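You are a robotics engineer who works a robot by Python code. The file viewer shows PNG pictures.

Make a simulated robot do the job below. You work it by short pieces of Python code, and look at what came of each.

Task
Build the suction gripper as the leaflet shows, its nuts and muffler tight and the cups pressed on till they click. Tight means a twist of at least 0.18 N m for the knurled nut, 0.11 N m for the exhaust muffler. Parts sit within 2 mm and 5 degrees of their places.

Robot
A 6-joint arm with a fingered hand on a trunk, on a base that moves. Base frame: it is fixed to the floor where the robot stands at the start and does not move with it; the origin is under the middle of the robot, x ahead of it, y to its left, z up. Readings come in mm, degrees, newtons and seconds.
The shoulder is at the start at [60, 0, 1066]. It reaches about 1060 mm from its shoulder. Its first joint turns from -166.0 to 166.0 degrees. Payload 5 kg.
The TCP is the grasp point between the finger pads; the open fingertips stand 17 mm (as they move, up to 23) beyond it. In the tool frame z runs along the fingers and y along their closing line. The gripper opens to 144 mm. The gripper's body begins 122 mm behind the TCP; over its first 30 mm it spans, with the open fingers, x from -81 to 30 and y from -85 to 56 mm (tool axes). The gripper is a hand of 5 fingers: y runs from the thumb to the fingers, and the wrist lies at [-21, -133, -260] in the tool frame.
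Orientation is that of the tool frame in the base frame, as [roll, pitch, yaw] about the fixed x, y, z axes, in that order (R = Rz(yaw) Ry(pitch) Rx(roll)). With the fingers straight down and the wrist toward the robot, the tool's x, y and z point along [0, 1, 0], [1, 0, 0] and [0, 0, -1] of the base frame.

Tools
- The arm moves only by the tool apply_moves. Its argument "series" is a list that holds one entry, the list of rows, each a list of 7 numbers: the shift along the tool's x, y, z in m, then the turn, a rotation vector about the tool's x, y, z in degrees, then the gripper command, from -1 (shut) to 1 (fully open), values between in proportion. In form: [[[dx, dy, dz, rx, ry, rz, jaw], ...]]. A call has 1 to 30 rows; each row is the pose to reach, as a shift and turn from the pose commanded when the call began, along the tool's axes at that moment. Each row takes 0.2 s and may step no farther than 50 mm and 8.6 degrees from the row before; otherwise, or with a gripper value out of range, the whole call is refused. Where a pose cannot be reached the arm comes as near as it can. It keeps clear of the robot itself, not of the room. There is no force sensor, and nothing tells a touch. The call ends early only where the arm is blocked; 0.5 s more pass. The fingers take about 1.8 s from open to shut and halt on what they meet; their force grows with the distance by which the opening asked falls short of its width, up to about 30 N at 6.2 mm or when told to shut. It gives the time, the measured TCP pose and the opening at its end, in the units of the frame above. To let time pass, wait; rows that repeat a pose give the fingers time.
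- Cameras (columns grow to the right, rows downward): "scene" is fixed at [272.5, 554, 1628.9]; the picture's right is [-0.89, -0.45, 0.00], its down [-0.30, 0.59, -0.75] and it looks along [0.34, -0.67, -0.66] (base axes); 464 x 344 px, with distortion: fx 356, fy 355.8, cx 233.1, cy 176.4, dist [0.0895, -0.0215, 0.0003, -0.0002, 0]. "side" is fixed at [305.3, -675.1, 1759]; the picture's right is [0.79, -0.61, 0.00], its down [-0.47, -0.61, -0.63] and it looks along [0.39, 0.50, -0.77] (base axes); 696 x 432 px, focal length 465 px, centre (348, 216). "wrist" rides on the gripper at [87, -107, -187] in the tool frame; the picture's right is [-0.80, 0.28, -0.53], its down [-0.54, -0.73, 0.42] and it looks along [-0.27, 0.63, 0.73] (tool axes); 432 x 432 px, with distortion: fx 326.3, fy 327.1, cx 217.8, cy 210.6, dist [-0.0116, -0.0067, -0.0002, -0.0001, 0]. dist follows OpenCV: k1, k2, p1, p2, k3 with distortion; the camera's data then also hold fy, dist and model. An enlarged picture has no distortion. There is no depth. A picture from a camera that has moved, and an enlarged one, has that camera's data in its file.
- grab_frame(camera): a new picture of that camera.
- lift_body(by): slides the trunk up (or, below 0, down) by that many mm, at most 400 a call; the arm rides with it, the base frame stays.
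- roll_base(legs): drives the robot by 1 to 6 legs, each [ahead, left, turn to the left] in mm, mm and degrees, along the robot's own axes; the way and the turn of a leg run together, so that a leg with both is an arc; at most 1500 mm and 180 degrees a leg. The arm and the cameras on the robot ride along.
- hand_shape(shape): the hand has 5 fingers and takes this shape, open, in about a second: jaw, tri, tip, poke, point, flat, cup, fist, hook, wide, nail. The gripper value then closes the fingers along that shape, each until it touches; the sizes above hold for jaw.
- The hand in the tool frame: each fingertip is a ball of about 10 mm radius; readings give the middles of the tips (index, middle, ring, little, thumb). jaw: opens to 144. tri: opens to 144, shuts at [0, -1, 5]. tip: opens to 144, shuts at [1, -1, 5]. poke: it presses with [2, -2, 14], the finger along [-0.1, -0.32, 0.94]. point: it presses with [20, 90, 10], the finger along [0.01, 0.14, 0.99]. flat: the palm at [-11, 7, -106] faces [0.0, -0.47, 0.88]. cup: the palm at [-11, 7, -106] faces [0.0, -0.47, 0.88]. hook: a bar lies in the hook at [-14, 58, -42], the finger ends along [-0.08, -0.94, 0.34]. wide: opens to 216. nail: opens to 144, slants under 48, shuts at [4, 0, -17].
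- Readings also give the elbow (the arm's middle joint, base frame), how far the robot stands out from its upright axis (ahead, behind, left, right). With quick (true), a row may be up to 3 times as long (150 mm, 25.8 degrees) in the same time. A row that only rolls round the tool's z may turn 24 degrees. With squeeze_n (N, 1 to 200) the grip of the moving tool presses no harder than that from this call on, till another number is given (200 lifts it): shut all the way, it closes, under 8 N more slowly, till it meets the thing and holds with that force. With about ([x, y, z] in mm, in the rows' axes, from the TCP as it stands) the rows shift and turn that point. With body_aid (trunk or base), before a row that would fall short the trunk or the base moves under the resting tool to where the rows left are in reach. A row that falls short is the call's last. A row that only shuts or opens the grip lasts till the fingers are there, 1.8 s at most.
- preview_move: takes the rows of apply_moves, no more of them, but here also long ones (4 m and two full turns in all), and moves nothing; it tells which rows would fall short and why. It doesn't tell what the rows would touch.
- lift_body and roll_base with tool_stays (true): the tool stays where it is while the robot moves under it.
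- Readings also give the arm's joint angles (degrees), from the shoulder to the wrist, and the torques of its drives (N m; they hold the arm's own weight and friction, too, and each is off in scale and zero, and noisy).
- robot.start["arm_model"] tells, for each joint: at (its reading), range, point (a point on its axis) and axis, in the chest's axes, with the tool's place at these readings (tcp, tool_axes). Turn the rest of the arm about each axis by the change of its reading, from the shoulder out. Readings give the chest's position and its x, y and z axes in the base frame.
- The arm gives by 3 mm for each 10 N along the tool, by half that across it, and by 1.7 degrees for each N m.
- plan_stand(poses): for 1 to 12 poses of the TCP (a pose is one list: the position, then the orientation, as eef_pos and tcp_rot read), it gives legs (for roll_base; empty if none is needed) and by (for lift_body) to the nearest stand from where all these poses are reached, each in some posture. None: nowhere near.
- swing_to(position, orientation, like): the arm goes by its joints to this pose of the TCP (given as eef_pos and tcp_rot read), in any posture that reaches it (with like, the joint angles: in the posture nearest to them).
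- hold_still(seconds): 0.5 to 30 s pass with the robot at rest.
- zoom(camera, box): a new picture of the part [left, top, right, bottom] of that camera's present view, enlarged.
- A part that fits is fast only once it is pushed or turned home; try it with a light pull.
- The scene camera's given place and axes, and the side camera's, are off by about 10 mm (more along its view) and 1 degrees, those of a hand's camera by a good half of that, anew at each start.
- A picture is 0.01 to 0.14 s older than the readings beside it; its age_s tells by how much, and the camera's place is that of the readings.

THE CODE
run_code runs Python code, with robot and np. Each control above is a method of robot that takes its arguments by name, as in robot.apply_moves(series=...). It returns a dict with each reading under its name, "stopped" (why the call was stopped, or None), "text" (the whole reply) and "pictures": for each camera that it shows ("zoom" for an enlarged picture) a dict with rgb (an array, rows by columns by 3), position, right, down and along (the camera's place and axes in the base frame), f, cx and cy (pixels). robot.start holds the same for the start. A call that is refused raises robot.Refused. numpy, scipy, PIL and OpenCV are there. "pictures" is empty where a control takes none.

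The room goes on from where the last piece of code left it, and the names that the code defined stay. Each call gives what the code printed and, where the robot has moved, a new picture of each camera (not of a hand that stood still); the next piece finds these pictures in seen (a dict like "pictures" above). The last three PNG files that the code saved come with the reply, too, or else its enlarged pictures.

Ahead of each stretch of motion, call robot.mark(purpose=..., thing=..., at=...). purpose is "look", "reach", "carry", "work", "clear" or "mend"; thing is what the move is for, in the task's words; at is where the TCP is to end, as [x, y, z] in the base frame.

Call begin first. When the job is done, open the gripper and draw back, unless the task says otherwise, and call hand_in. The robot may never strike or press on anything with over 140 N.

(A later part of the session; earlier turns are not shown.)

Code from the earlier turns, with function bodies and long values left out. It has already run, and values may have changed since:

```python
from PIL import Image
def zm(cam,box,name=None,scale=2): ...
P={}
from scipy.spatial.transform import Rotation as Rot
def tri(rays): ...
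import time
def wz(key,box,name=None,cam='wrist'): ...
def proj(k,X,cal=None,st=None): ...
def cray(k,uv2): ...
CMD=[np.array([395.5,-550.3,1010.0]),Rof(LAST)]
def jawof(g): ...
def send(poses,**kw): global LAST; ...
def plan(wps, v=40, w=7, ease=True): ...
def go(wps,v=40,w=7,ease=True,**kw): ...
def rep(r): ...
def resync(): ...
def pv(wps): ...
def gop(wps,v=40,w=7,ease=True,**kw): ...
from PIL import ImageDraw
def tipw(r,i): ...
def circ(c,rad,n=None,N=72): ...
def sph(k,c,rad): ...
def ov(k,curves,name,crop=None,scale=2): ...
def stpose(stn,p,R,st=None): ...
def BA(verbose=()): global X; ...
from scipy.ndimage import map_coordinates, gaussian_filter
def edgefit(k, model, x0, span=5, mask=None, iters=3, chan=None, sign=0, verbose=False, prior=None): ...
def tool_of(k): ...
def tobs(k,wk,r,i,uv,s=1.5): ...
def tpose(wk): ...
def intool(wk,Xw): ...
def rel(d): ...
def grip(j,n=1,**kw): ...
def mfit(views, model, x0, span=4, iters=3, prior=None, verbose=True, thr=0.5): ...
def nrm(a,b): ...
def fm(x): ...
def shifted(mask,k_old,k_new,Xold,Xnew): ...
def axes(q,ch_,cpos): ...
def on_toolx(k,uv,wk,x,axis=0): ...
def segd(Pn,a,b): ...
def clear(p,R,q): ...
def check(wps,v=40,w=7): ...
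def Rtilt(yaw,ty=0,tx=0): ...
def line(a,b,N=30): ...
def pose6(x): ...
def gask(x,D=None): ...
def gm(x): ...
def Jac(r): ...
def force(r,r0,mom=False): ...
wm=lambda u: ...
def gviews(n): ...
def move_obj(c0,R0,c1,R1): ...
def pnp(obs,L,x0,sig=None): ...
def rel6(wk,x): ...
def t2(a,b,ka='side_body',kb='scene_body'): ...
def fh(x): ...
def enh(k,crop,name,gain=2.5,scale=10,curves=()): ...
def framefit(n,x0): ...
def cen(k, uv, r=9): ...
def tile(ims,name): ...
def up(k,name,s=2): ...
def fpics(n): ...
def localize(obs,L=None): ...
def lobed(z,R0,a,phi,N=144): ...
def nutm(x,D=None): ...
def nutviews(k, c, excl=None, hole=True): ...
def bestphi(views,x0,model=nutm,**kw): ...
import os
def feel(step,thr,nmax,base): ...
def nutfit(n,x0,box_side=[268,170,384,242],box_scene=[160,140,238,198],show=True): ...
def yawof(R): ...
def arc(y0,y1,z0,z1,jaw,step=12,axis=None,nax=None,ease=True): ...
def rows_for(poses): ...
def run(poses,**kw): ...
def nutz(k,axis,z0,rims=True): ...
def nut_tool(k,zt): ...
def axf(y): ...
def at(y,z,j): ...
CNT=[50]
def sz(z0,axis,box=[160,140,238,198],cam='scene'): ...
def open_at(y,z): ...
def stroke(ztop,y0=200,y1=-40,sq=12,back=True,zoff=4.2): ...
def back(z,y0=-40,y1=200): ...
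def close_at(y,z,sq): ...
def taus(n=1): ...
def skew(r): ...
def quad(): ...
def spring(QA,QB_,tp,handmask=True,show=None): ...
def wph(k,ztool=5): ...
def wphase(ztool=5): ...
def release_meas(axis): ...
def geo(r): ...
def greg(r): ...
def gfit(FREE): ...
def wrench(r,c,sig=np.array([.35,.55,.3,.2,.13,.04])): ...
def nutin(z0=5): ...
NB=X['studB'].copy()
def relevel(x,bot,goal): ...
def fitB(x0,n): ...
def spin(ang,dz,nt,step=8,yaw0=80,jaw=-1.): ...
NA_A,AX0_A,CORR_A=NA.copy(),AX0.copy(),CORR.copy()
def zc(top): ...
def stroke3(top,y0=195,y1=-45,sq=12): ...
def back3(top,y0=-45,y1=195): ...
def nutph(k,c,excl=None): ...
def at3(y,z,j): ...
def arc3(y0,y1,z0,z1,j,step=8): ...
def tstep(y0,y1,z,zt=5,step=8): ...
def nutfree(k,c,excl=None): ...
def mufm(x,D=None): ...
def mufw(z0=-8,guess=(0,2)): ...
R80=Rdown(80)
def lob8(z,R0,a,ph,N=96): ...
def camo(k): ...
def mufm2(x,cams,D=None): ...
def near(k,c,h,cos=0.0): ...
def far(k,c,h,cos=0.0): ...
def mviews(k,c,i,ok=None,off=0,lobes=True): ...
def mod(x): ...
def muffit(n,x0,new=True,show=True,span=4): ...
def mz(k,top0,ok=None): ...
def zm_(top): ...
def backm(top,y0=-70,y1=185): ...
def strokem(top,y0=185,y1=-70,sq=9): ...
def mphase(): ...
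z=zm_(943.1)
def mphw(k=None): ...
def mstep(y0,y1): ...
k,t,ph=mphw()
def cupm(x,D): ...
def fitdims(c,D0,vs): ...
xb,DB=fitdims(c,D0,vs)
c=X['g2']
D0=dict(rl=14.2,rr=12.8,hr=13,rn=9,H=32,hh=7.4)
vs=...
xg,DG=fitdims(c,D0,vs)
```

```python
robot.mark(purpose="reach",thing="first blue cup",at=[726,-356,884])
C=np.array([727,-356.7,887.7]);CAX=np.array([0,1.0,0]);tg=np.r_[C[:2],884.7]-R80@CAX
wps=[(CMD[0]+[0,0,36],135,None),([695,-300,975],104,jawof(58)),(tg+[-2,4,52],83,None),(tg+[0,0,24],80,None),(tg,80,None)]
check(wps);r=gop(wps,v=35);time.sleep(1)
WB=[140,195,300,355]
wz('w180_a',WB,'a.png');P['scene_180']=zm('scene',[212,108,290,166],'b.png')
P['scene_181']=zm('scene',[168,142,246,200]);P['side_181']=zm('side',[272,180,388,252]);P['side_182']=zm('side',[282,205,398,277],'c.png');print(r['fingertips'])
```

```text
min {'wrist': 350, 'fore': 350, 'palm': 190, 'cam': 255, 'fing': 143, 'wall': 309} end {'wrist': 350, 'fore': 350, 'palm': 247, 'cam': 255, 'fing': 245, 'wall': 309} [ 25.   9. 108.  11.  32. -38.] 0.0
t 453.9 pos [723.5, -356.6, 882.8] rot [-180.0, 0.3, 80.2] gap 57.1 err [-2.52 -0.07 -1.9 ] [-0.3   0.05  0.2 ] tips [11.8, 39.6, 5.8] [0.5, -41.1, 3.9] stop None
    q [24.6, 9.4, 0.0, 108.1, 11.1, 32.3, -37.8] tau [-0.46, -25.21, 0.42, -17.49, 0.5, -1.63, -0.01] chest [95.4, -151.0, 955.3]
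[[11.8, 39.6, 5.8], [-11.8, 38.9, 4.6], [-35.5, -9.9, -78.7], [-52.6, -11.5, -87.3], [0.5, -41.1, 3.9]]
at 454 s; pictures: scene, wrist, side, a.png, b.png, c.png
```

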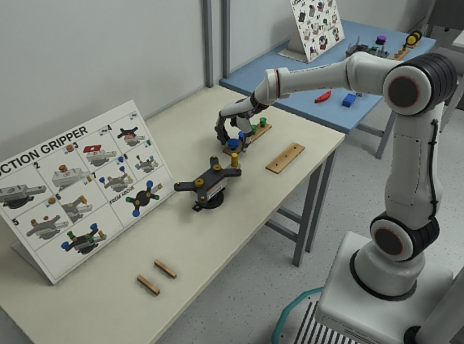

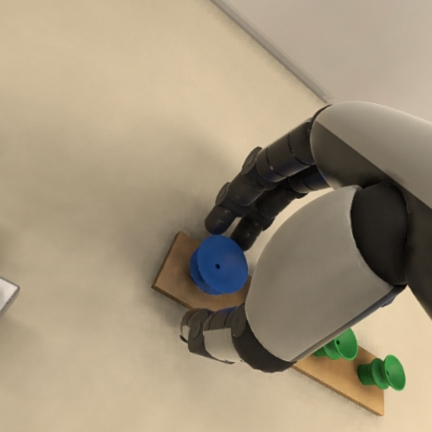

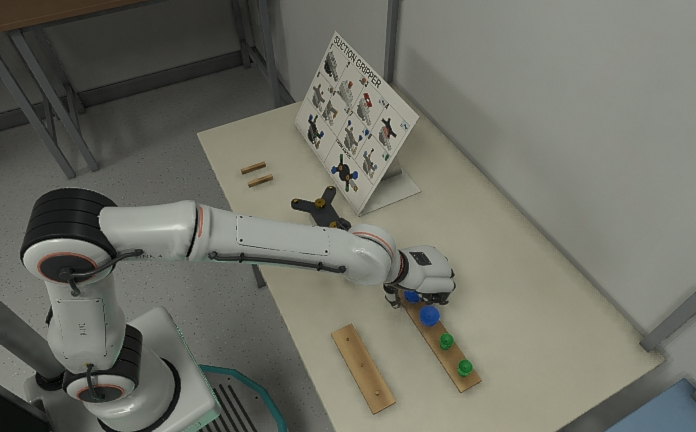

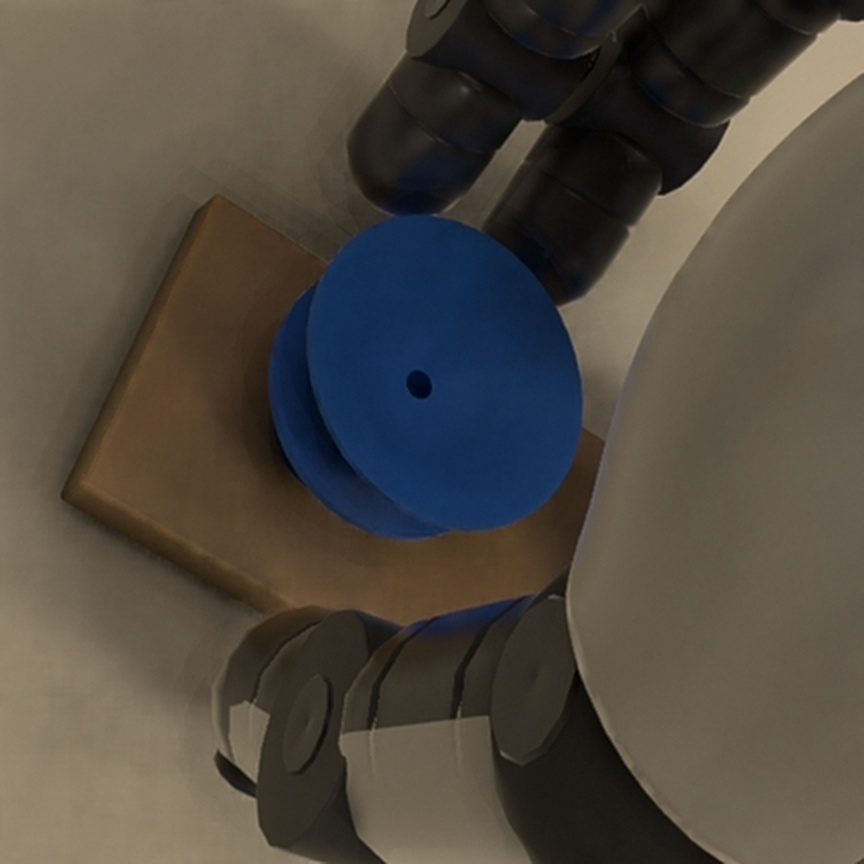

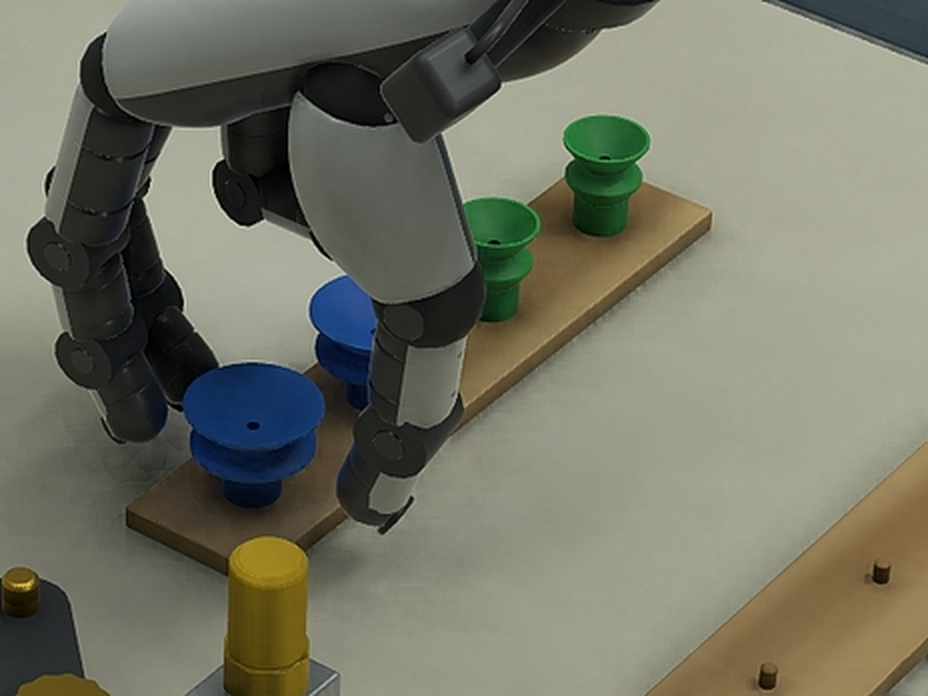

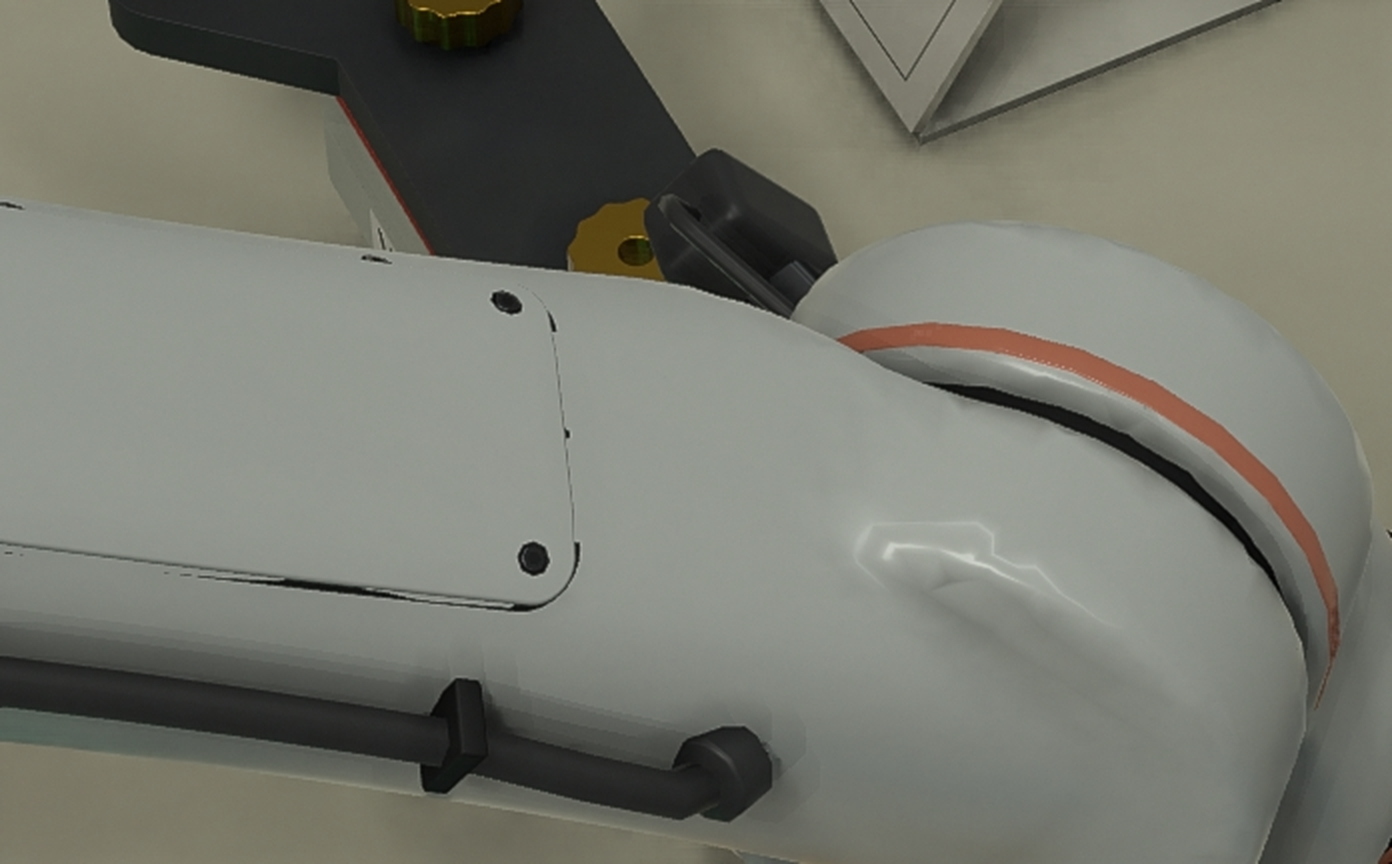

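```python
def cupw(D,guess=(0,1,-4),k=None,tilt=False,ymax=900):
    if k is None: CNT[0]+=1;k='w%d_c'%CNT[0];wz(k,WB)
    p,R=tpose(k);img=gaussian_filter(P[k]['rgb'].astype(float),(1,1,0));ch=img[...,2]-img[...,0] if D['rl']>17 else img[...,1]-img[...,0]
    m=gaussian_filter((ch/(img.sum(2)+20)>.12).astype(float),1);best=None
    for dx in np.arange(-6,6.1,.6):
        for dy in np.arange(-6,6.1,.6):
            c=p+R@(np.array(guess)+[dx,dy,0]);ui=proj(k,circ(c,D['rl']-1,N=36));uo=proj(k,circ(c,D['rl']+1,N=36));f=(uo-proj(k,c))@[.87,-.5]>0
            ur=proj(k,circ(c-[0,0,D['hr']],D['rr']+1,N=36));ur2=proj(k,circ(c-[0,0,D['hr']],D['rr']-1,N=36));n=(ur-proj(k,c-[0,0,D['hr']]))@[-.95,.3]>.5*np.linalg.norm(ur-proj(k,c-[0,0,D['hr']]),axis=1)
            S=lambda u:map_coordinates(m,u.T[::-1],order=1).sum();sc=S(ui[f])-S(uo[f])+S(ur2[n])-S(ur[n])
            if best is None or sc>best[0]:best=(sc,c)
    c=best[1];ok=lambda u:u[:,1]<ymax;nr=near(k,c,D['hr'],.4)
    vs=[(k,0,ok),(k,1,lambda u:nr(u)&ok(u)),(k,3,ok)]
    x=mfit(vs,lambda x:cupm(x,D),[*c,0,0],span=4,thr=.15,iters=5,prior=lambda x:x[3:5]*(.02 if tilt else 10),verbose=False)
    return k,x,intool(k,x[:3])
k,x,t=cupw(DB,k='w180_a');print(x,t);ov(k,cupm(x,DB),'a.png')
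def barbm(c,r): return [circ(np.array(c)-[0,0,1.6],r,N=32),circ(np.array(c),r-1.6,N=24)]
ims=[]
for n,rr in (('BbA',5),('BbB',5),('BgA',3.6),('BgB',3.6)):
    row=[]
    for k_ in ('scene_105','scene_181','side_105','side_106','side_151','side_181'):
        u=proj(k_,X[n]);H_,W_=P[k_]['rgb'].shape[:2]
        im=Image.fromarray(P[k_]['rgb']).crop((int(u[0])-22,int(u[1])-18,int(u[0])+22,int(u[1])+26)).resize((264,264),Image.LANCZOS);d=ImageDraw.Draw(im);uu=(u-[int(u[0])-22,int(u[1])-18])*6;d.ellipse([uu[0]-2,uu[1]-2,uu[0]+2,uu[1]+2],fill='red');row.append(im)
    ims.append(row)
W=Image.new('RGB',(264*6,264*4))
for i,row in enumerate(ims):
    for j,im in enumerate(row): W.paste(im,(264*j,264*i))
W.save('b.png')
```

```text
[ 725.82 -356.7   888.32   -0.      0.01] [ 1.27  2.79 -6.42]
at 454 s; pictures: a.png, b.png
```

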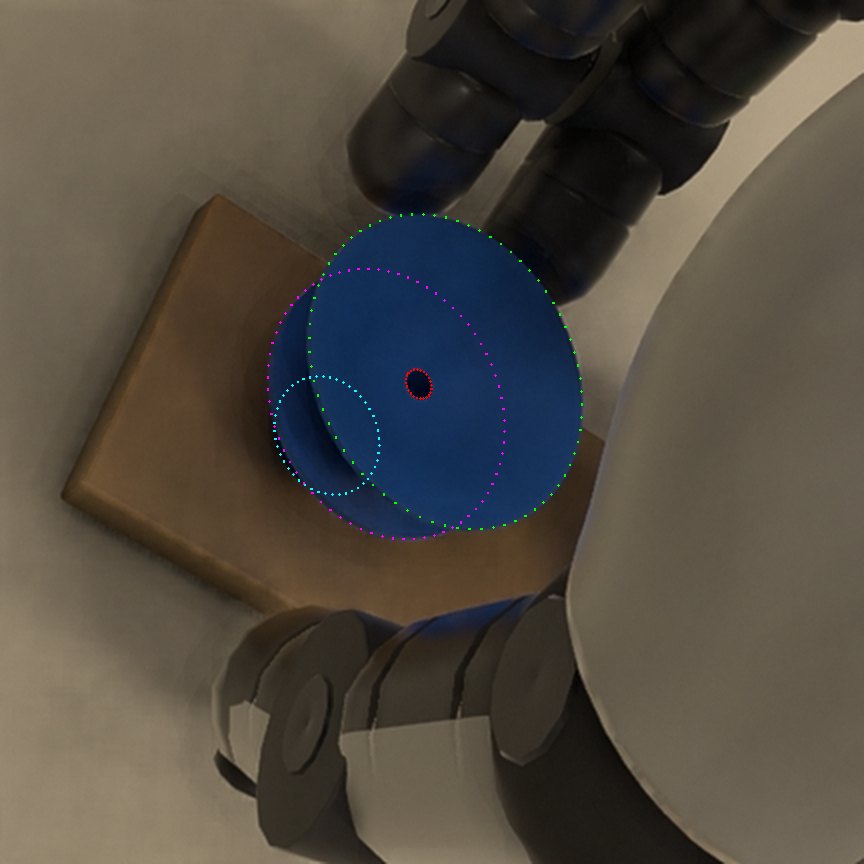

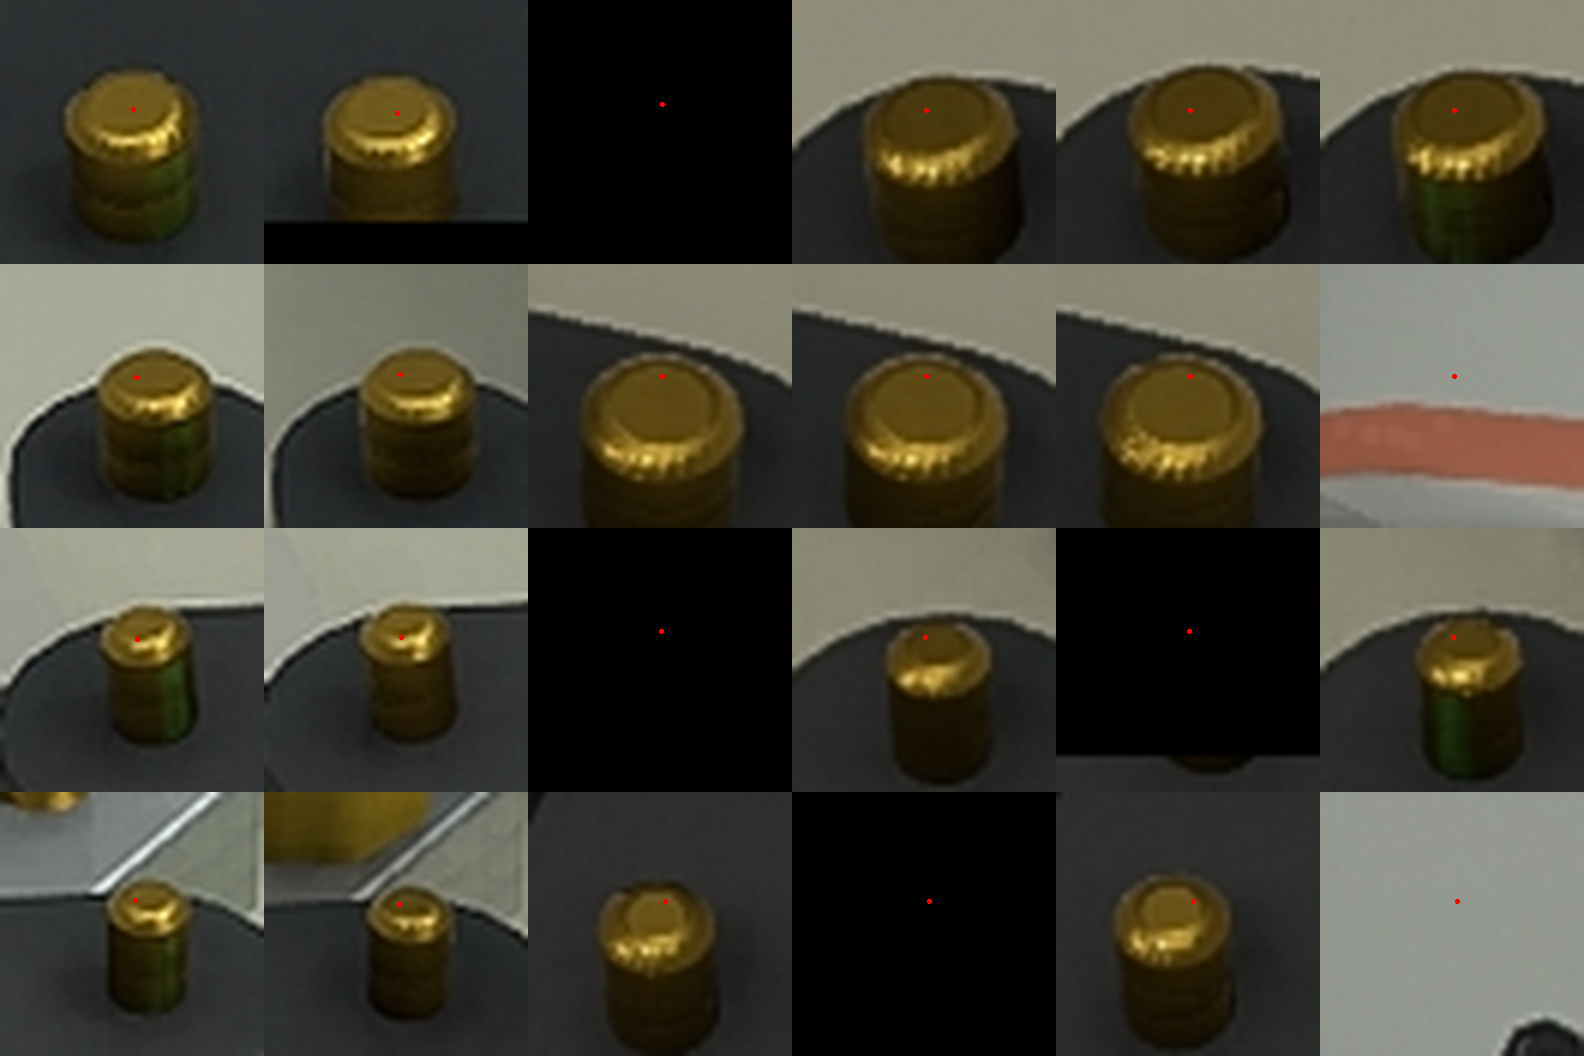

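```python
offs={'BbA':(('scene_181',(-1,-1)),('side_181',(2.3,-1.2))),'BbB':(('scene_181',(3,.2)),('side_151',(-1.5,3.7))),'BgA':(('scene_181',(.8,-2.2)),('side_181',(2.5,.5))),'BgB':(('scene_181',(1.5,.2)),('side_151',(-3.8,1.5)))}
BARB={}
for n,o in offs.items():
    BARB[n],e=tri([cray(k_,(proj(k_,X[n])+d)*2) for k_,d in o]);print(n,BARB[n],np.round(e,2))
Bm=np.array(list(BARB.values()));print('centre',Bm.mean(0),'studs mid',(NA_A[:2]+NB[:2])/2,'yaw',np.degrees(np.arctan2(*((Bm[0]+Bm[2]-Bm[1]-Bm[3])[[1,0]]))))
r=go([(rel([1.2,1.8,-2.0]),None,None)],v=4);time.sleep(.6)
k,x,t=cupw(DB);print(t)
```

```text
BbA [646.82 -23.02 943.64] [0.16 0.16]
BbB [ 710.03 -192.4   943.17] [0.05 0.05]
BgA [737.35 -38.91 943.13] [0.07 0.07]
BgB [ 619.42 -176.34  942.95] [0.33 0.33]
centre [ 678.4  -107.67  943.22] studs mid [ 678.8  -107.68] yaw 79.88743348234522
t 454.5 pos [726.6, -356.3, 884.8] rot [-179.9, 0.2, 80.2] gap 57.1 err [-1.4  -0.64 -1.9 ] [-0.18  0.13  0.2 ] tips [11.8, 39.6, 5.8] [0.5, -41.1, 3.9] stop None
    q [24.5, 9.5, 0.0, 107.6, 10.5, 32.8, -37.4] tau [-0.36, -25.72, 0.52, -18.06, 0.56, -1.53, 0.0] chest [95.4, -151.0, 955.3]
[ 0.26  1.35 -4.04]
at 454 s; pictures: scene, wrist, side, 843_zoom.png
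```

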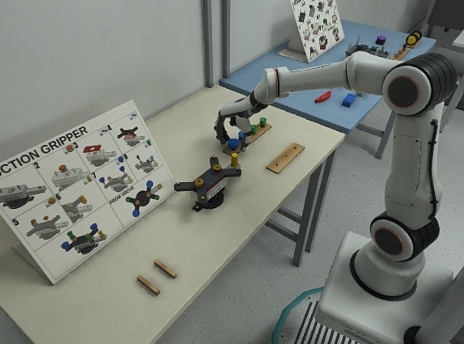

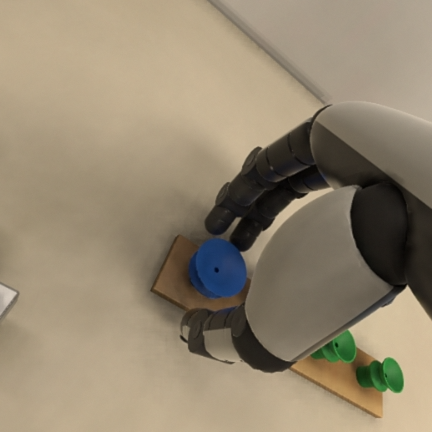

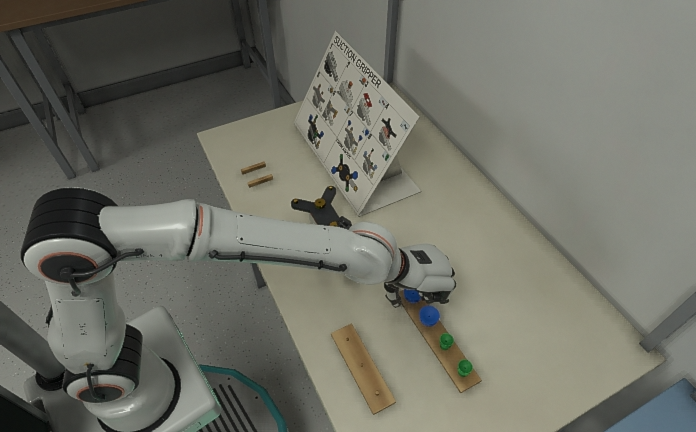

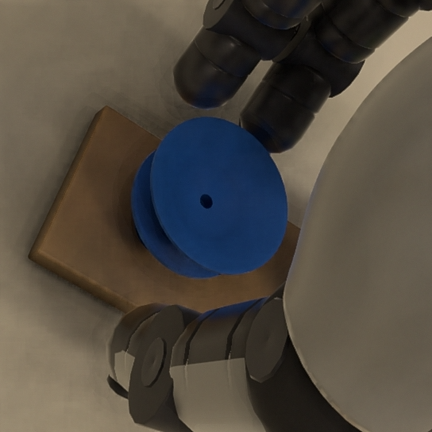

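```python
r=grip(-1.,2,squeeze_n=7);time.sleep(.6);print(np.array(r['fingertips'])[[0,1,4]].tolist())
k,x,t=cupw(DB,tilt=True,ymax=480);print(x,t);ov(k,cupm(x,DB),'a.png');P['scene_183']=zm('scene',[212,108,290,166],'b.png')
```

```text
t 456.6 pos [726.7, -356.5, 885.1] rot [-180.0, 0.3, 80.2] gap 30.1 err [-1.3  -0.84 -1.6 ] [-0.3   0.05  0.2 ] tips [13.3, 23.5, 5.4] [-0.6, -26.7, 4.6] stop None
    q [24.5, 9.4, 0.0, 107.6, 10.6, 32.7, -37.4] tau [-0.35, -25.19, 0.21, -17.43, 0.67, -1.57, -0.02] chest [95.4, -151.0, 955.3]
[[13.3, 23.5, 5.4], [-11.8, 23.7, 5.1], [-0.6, -26.7, 4.6]]
[ 727.26 -357.74  888.94   -0.3     1.57] [-0.47  1.66 -2.89]
at 457 s; pictures: scene, wrist, side, a.png, b.png
```

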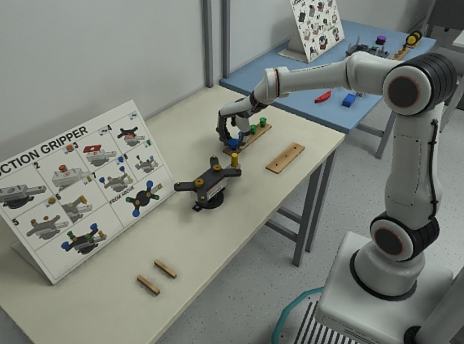

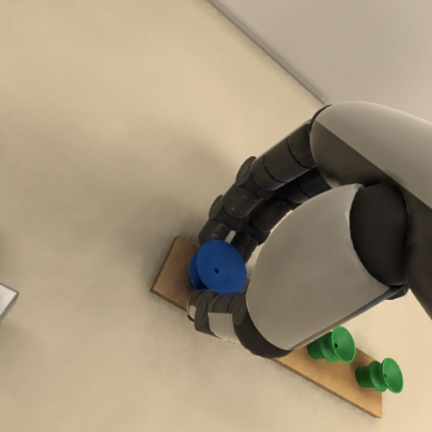

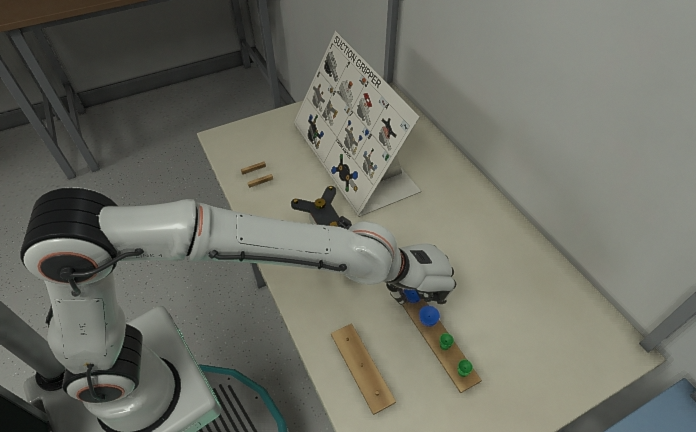

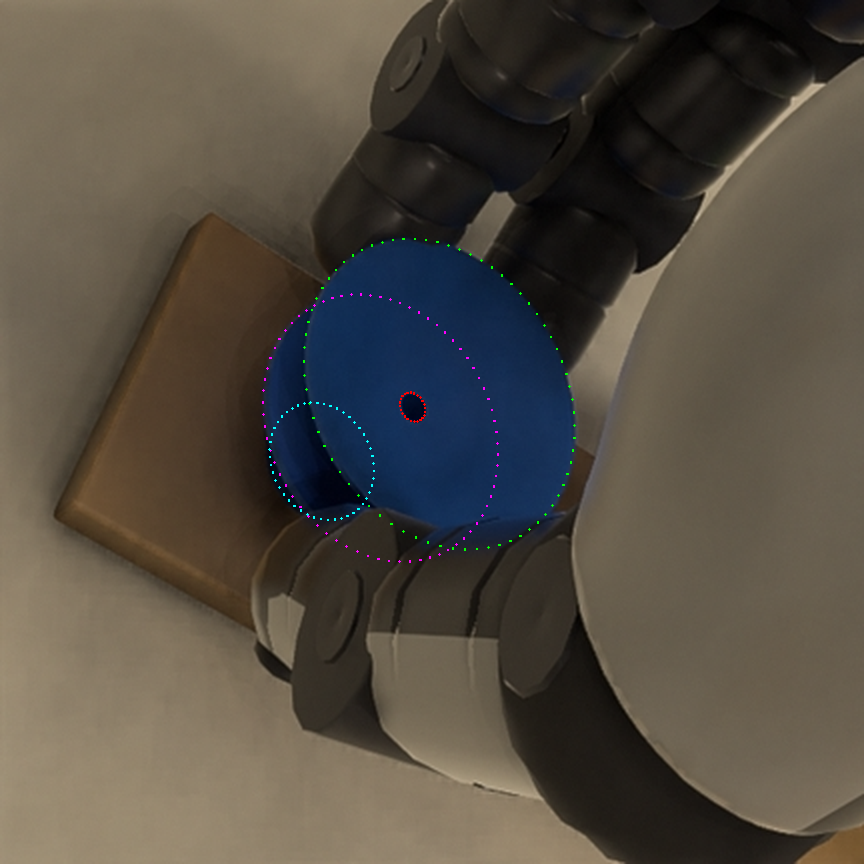

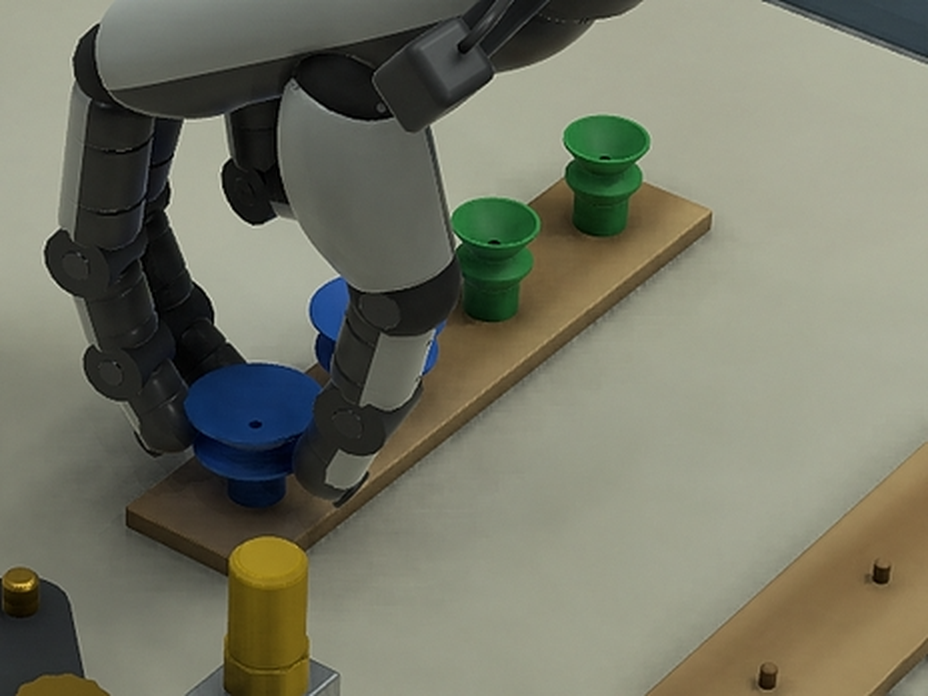

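```python
robot.mark(purpose="carry",thing="first blue cup",at=[709,-192,962])
B=BARB['BbB'];CAX=np.array([0,1.2,0]);hov=np.r_[B[:2],978.5]-R80@CAX
r=gop([(CMD[0]+[0,2,30],None,None),([720,-300,975],80,None),(hov+[1,-14,12],80,None),(hov,80,None)],v=30,squeeze_n=12);time.sleep(1);print(np.array(r['fingertips'])[[0,1,4]].tolist())
k,x,t=cupw(DB,tilt=True,ymax=480);print(x,t);ov(k,cupm(x,DB),'a.png');kw=k
BC=[178,128,256,186];BS=[305,185,421,257]
P['scene_184']=zm('scene',BC,'b.png');P['side_184']=zm('side',BS,'c.png')
```

```text
t 459.2 pos [708.8, -190.0, 977.3] rot [-180.0, 0.3, 80.2] gap 29.0 err [-0.05  2.19 -1.2 ] [-0.3   0.05  0.2 ] tips [12.8, 23.7, 4.8] [0.0, -26.6, 4.2] stop None
    q [4.6, -4.1, 0.0, 109.9, -16.4, 43.6, -3.5] tau [-0.12, -20.79, 0.42, -19.1, -0.08, -2.01, -0.06] chest [95.2, -150.6, 955.3]
[[12.8, 23.7, 4.8], [-12.6, 22.8, 5.1], [0.0, -26.6, 4.2]]
[ 708.88 -191.81  979.78    0.02    1.38] [-0.47  1.8  -2.89]
at 459 s; pictures: scene, wrist, side, a.png, b.png, c.png
```

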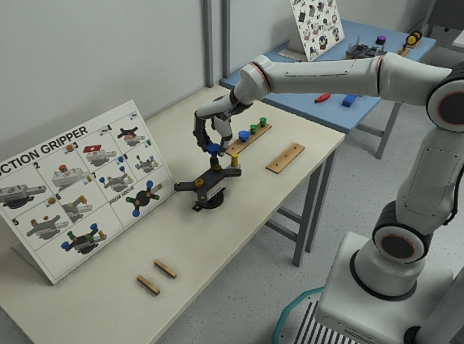

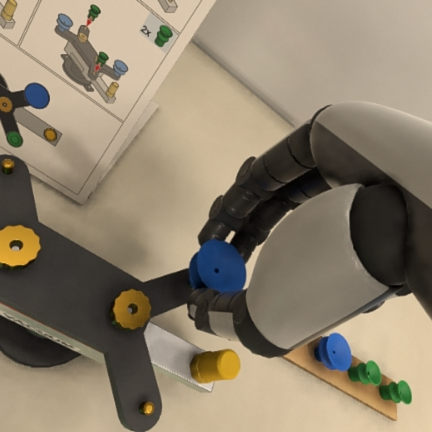

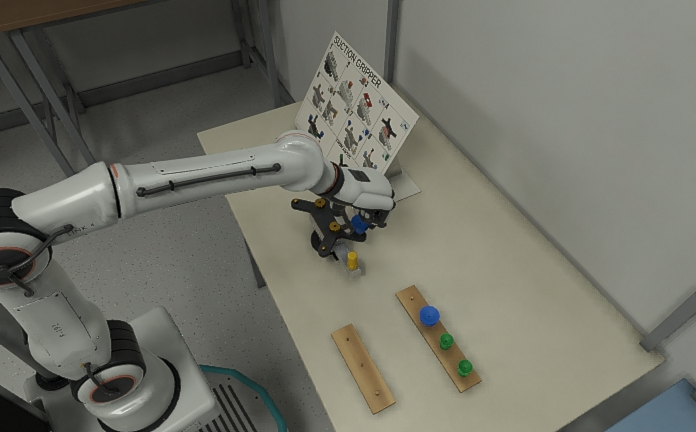

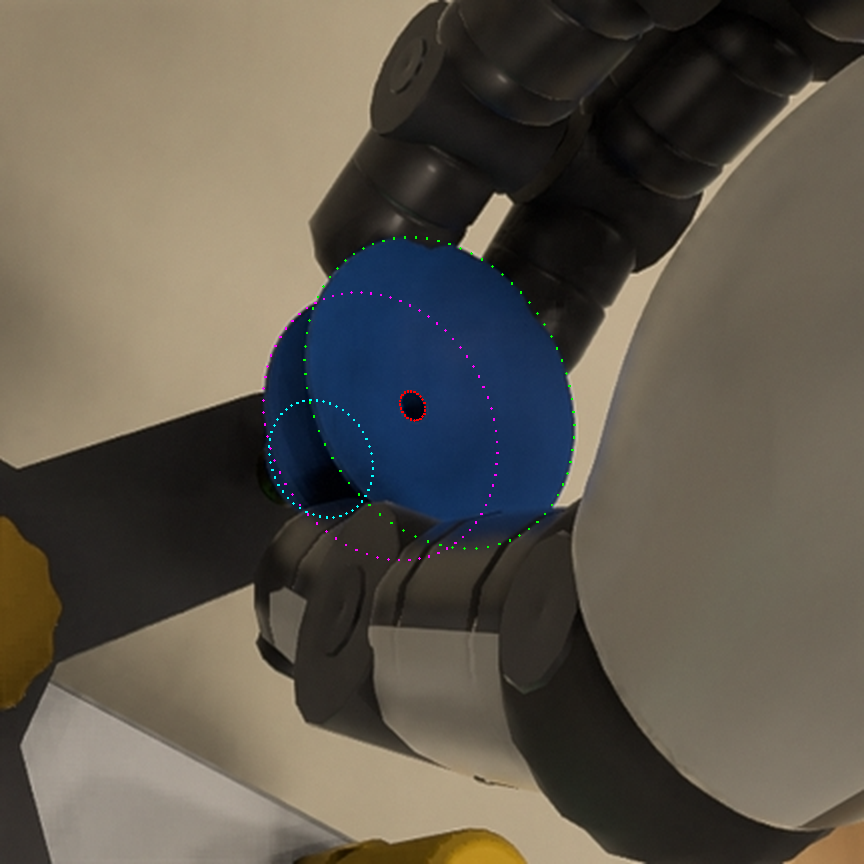

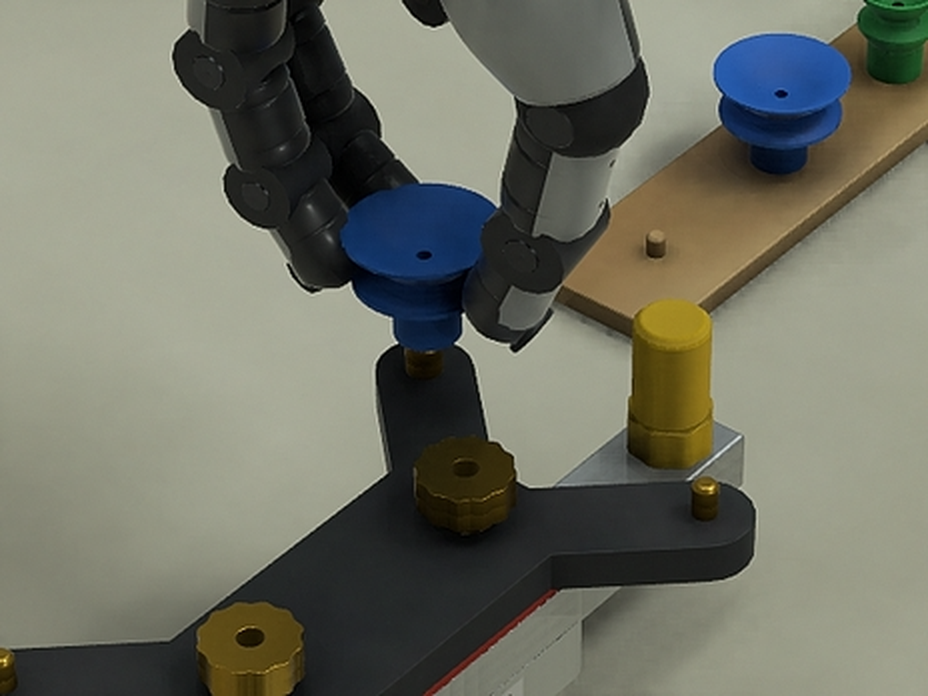

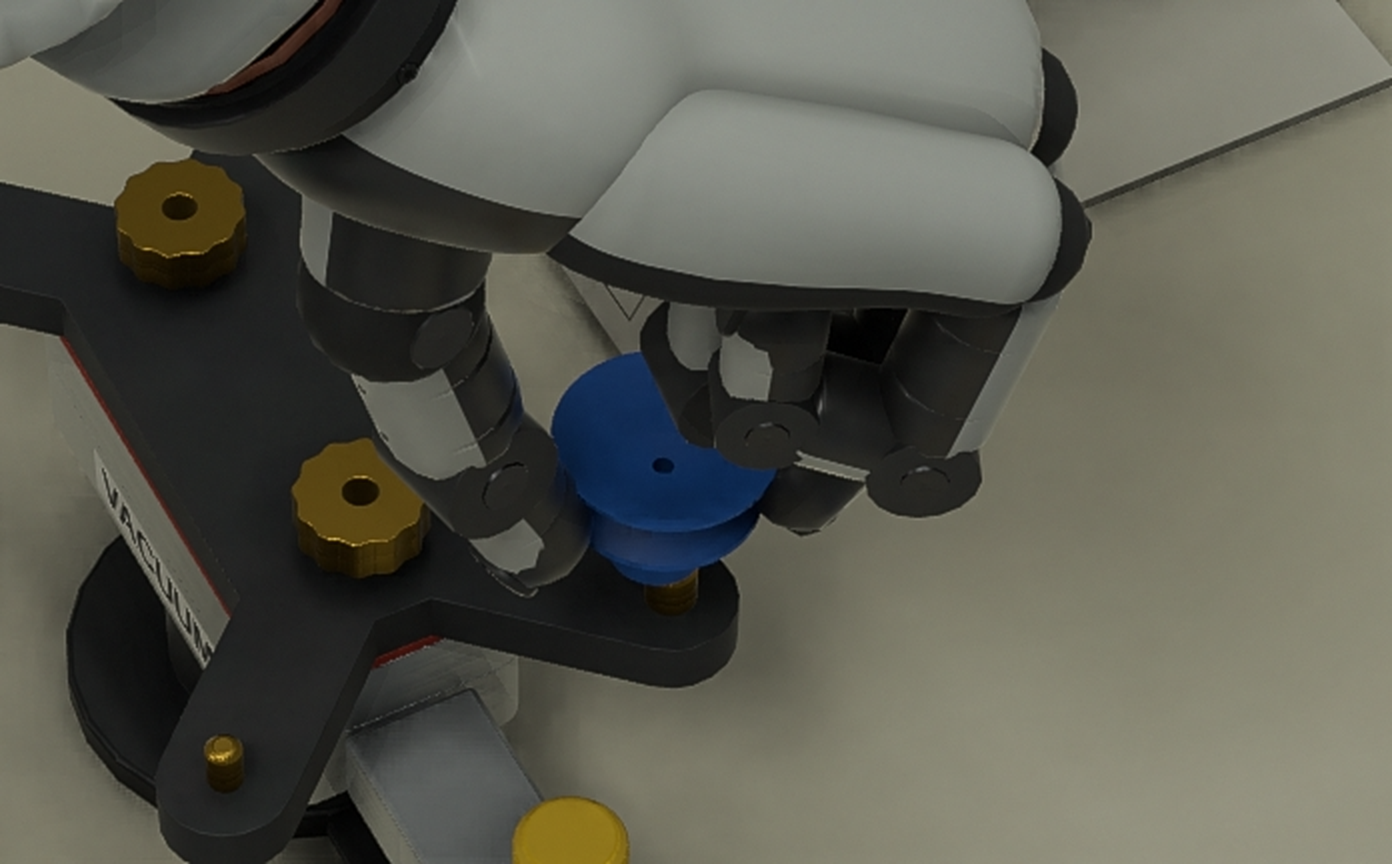

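```python
def cupmask(k,D):
    img=gaussian_filter(P[k]['rgb'].astype(float),(.8,.8,0));ch=img[...,2]-img[...,0] if D['rl']>17 else img[...,1]-np.maximum(img[...,0],img[...,2])
    return (ch/(img.sum(2)+20)>(.13 if D['rl']>17 else .1)).astype(float)
def cupfit(keys,D,c0,tilt0=(0,0),rng=4,show=True,B=None):
    Ms={k:gaussian_filter(cupmask(k,D),1.5) for k in keys};x=np.array([*c0,*tilt0],float)
    def score(x):
        sc=0;L=cupm(x,D)
        for k in keys:
            for li,h,f in ((0,0,far(k,x[:3],0,-.1)),(1,D['hr'],near(k,x[:3],D['hr'],0)),(2,D['H'],near(k,x[:3],D['H'],0))):
                u=proj(k,L[li]);uc=u.mean(0);m=f(u*2);u=u[m];n=u-uc;n/=np.linalg.norm(n,axis=1)[:,None]
                sc+=(map_coordinates(Ms[k],(u-.5-2*n).T[::-1],order=1)-map_coordinates(Ms[k],(u-.5+2*n).T[::-1],order=1)).sum()
        return sc
    for st,rg in ((1.3,rng),(.4,.8)):
        g=np.arange(-rg,rg+.01,st);x=max((x+[a,b,c,0,0] for a in g for b in g for c in g),key=score)
    for it in range(2):
        vs=[];L=cupm(x,D)
        for k in keys:
            def ins(li,k=k,L=L):
                uc=proj(k,L[li]).mean(0)
                def f(u):
                    n=u/2-uc;n/=np.linalg.norm(n,axis=1)[:,None];return map_coordinates(Ms[k],(u/2-.5-2.5*n).T[::-1],order=1)>.75
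                return f
            AND=lambda a,b:(lambda u:a(u)&b(u))
            vs+=[(k,0,ins(0)),(k,1,AND(ins(1),near(k,x[:3],D['hr'],.1))),(k,2,AND(ins(2),near(k,x[:3],D['H'],.1)))]
            uh=proj(k,L[3]).mean(0)
            if map_coordinates(Ms[k],(uh+np.array([[9,0],[-9,0],[0,-8]])).T[::-1],order=1).min()>.8 and D['rl']>17: vs.append((k,3,None))
        x=mfit(vs,lambda x:cupm(x,D),x,span=3 if it==0 else 2,thr=.15,iters=3,verbose=it==1,prior=lambda x:x[3:5]*.02)
    bot=x[:3]-Rot.from_rotvec(np.radians([x[3],x[4],0])).as_matrix()[:,2]*D['H'];print('cup',x,'bottom',bot,'' if B is None else ('off',bot-B))
    if show:
        ims=[]
        for k in keys:
            u=proj(k,x[:3]-[0,0,16])*2;ov(k,cupm(x,D),'t.png',(u[0]-130,u[1]-140,u[0]+130,u[1]+140),6);ims.append(Image.open('t.png').copy())
        W=Image.new('RGB',(sum(i.width for i in ims),ims[0].height));o=0
        for i in ims: W.paste(i,(o,0));o+=i.width
        os.remove('t.png');W.save('a.png')
    return x,bot
def cuplook(D,c0,B,tilt0=(0,0),cams=('scene','side'),rng=4):
    CNT[0]+=1;ks=[]
    for cam in cams: k='%s_c%d'%(cam,CNT[0]);P[k]=zm(cam,BC if cam=='scene' else BS);ks.append(k)
    x,bot=cupfit(ks,D,c0,tilt0,B=B,rng=rng);return x,bot,ks
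x,bot=cupfit(['scene_184','side_184'],DB,[709,-192,980],B=B)
```

```text
[('scene_184', 0, 56, 0.4), ('scene_184', 1, 20, 0.19), ('scene_184', 2, 20, 0.49), ('scene_184', 3, 24, 0.2), ('side_184', 0, 43, 0.41), ('side_184', 1, 24, 0.21), ('side_184', 2, 22, 0.4), ('side_184', 3, 24, 0.21)]
cup [ 709.06 -191.71  979.03    1.64    2.37] bottom [ 707.73 -190.79  946.93] ('off', array([-2.3 ,  1.61,  3.76]))
at 459 s; pictures: a.png
```

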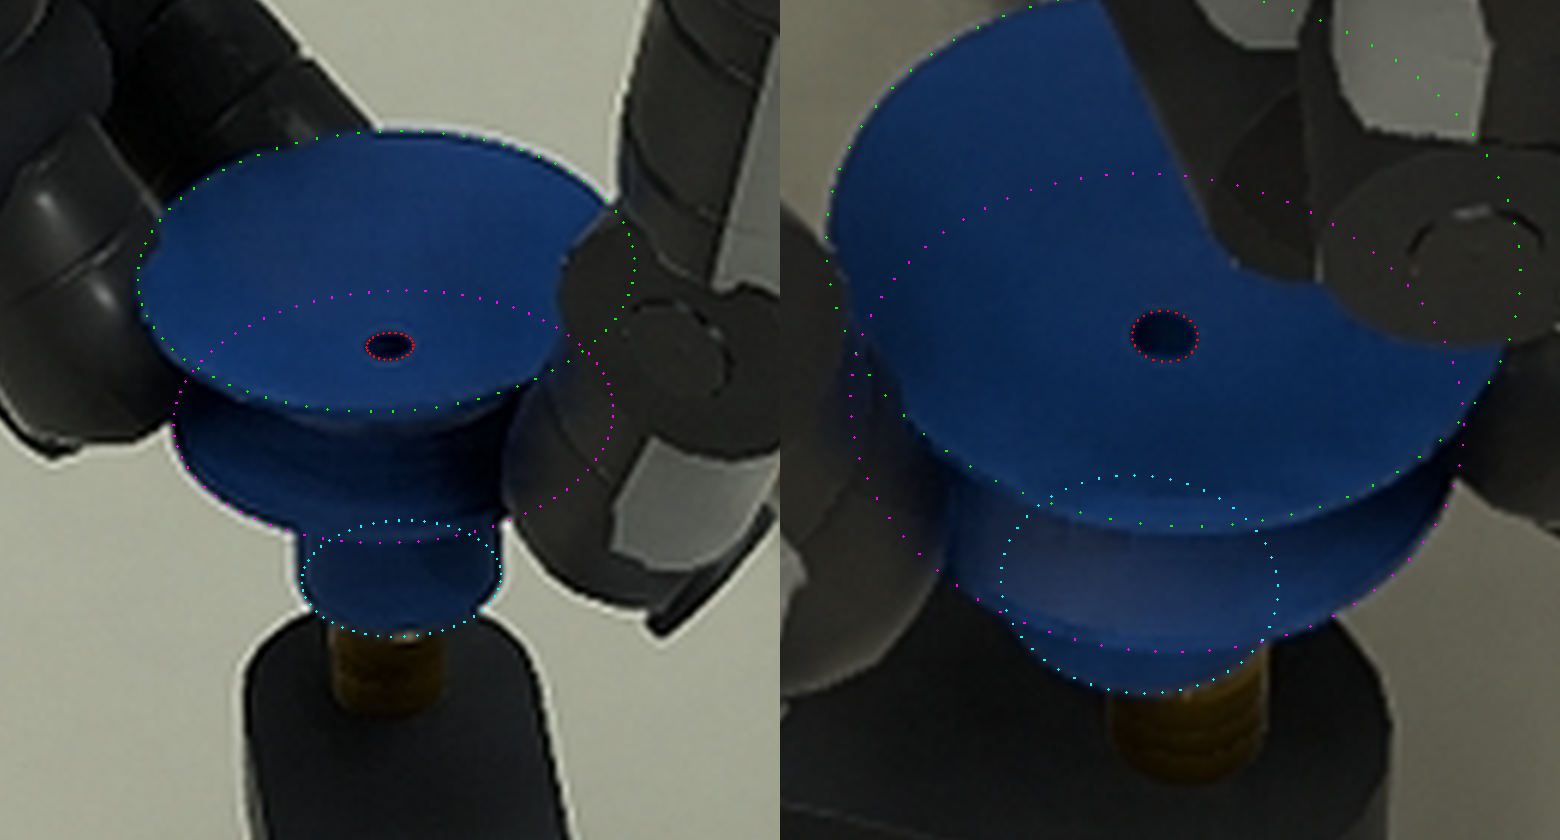

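```python
DB['rn']=8.9;DG['rn']=8.9
xx=x.copy();xx[3:5]=[.8,1.9];bot2=bot+[.1,-.2,0]
p,R=relevel(xx,bot2,B+[-.3,.2,2.2]);print(p-CMD[0])
r=go([(p,R,None)],v=3,w=2.5);time.sleep(1)
x,bot,ks=cuplook(DB,B+[0,0,34],B)
```

```text
[ 0.85 -0.77 -1.53]
t 460.4 pos [709.0, -193.5, 974.9] rot [178.1, 0.6, 80.2] gap 28.2 err [-0.7  -0.54 -2.07] [-0.12  0.13  0.21] tips [12.8, 23.7, 4.8] [1.3, -26.3, 3.7] stop None
    q [4.6, -5.3, 0.0, 112.0, -16.5, 40.2, -1.9] tau [0.18, -19.41, 0.4, -18.68, -0.14, -2.15, -0.06] chest [95.2, -150.6, 955.3]
[('scene_c176', 0, 52, 0.38), ('scene_c176', 1, 20, 0.18), ('scene_c176', 2, 9, 0.64), ('scene_c176', 3, 24, 0.19), ('side_c176', 0, 43, 0.39), ('side_c176', 1, 22, 0.2), ('side_c176', 2, 19, 0.17), ('side_c176', 3, 24, 0.19)]
cup [ 709.08 -193.48  977.9     1.76   -0.17] bottom [ 709.18 -192.5   945.77] ('off', array([-0.85, -0.1 ,  2.61]))
at 460 s; pictures: scene, wrist, side, a.png
```

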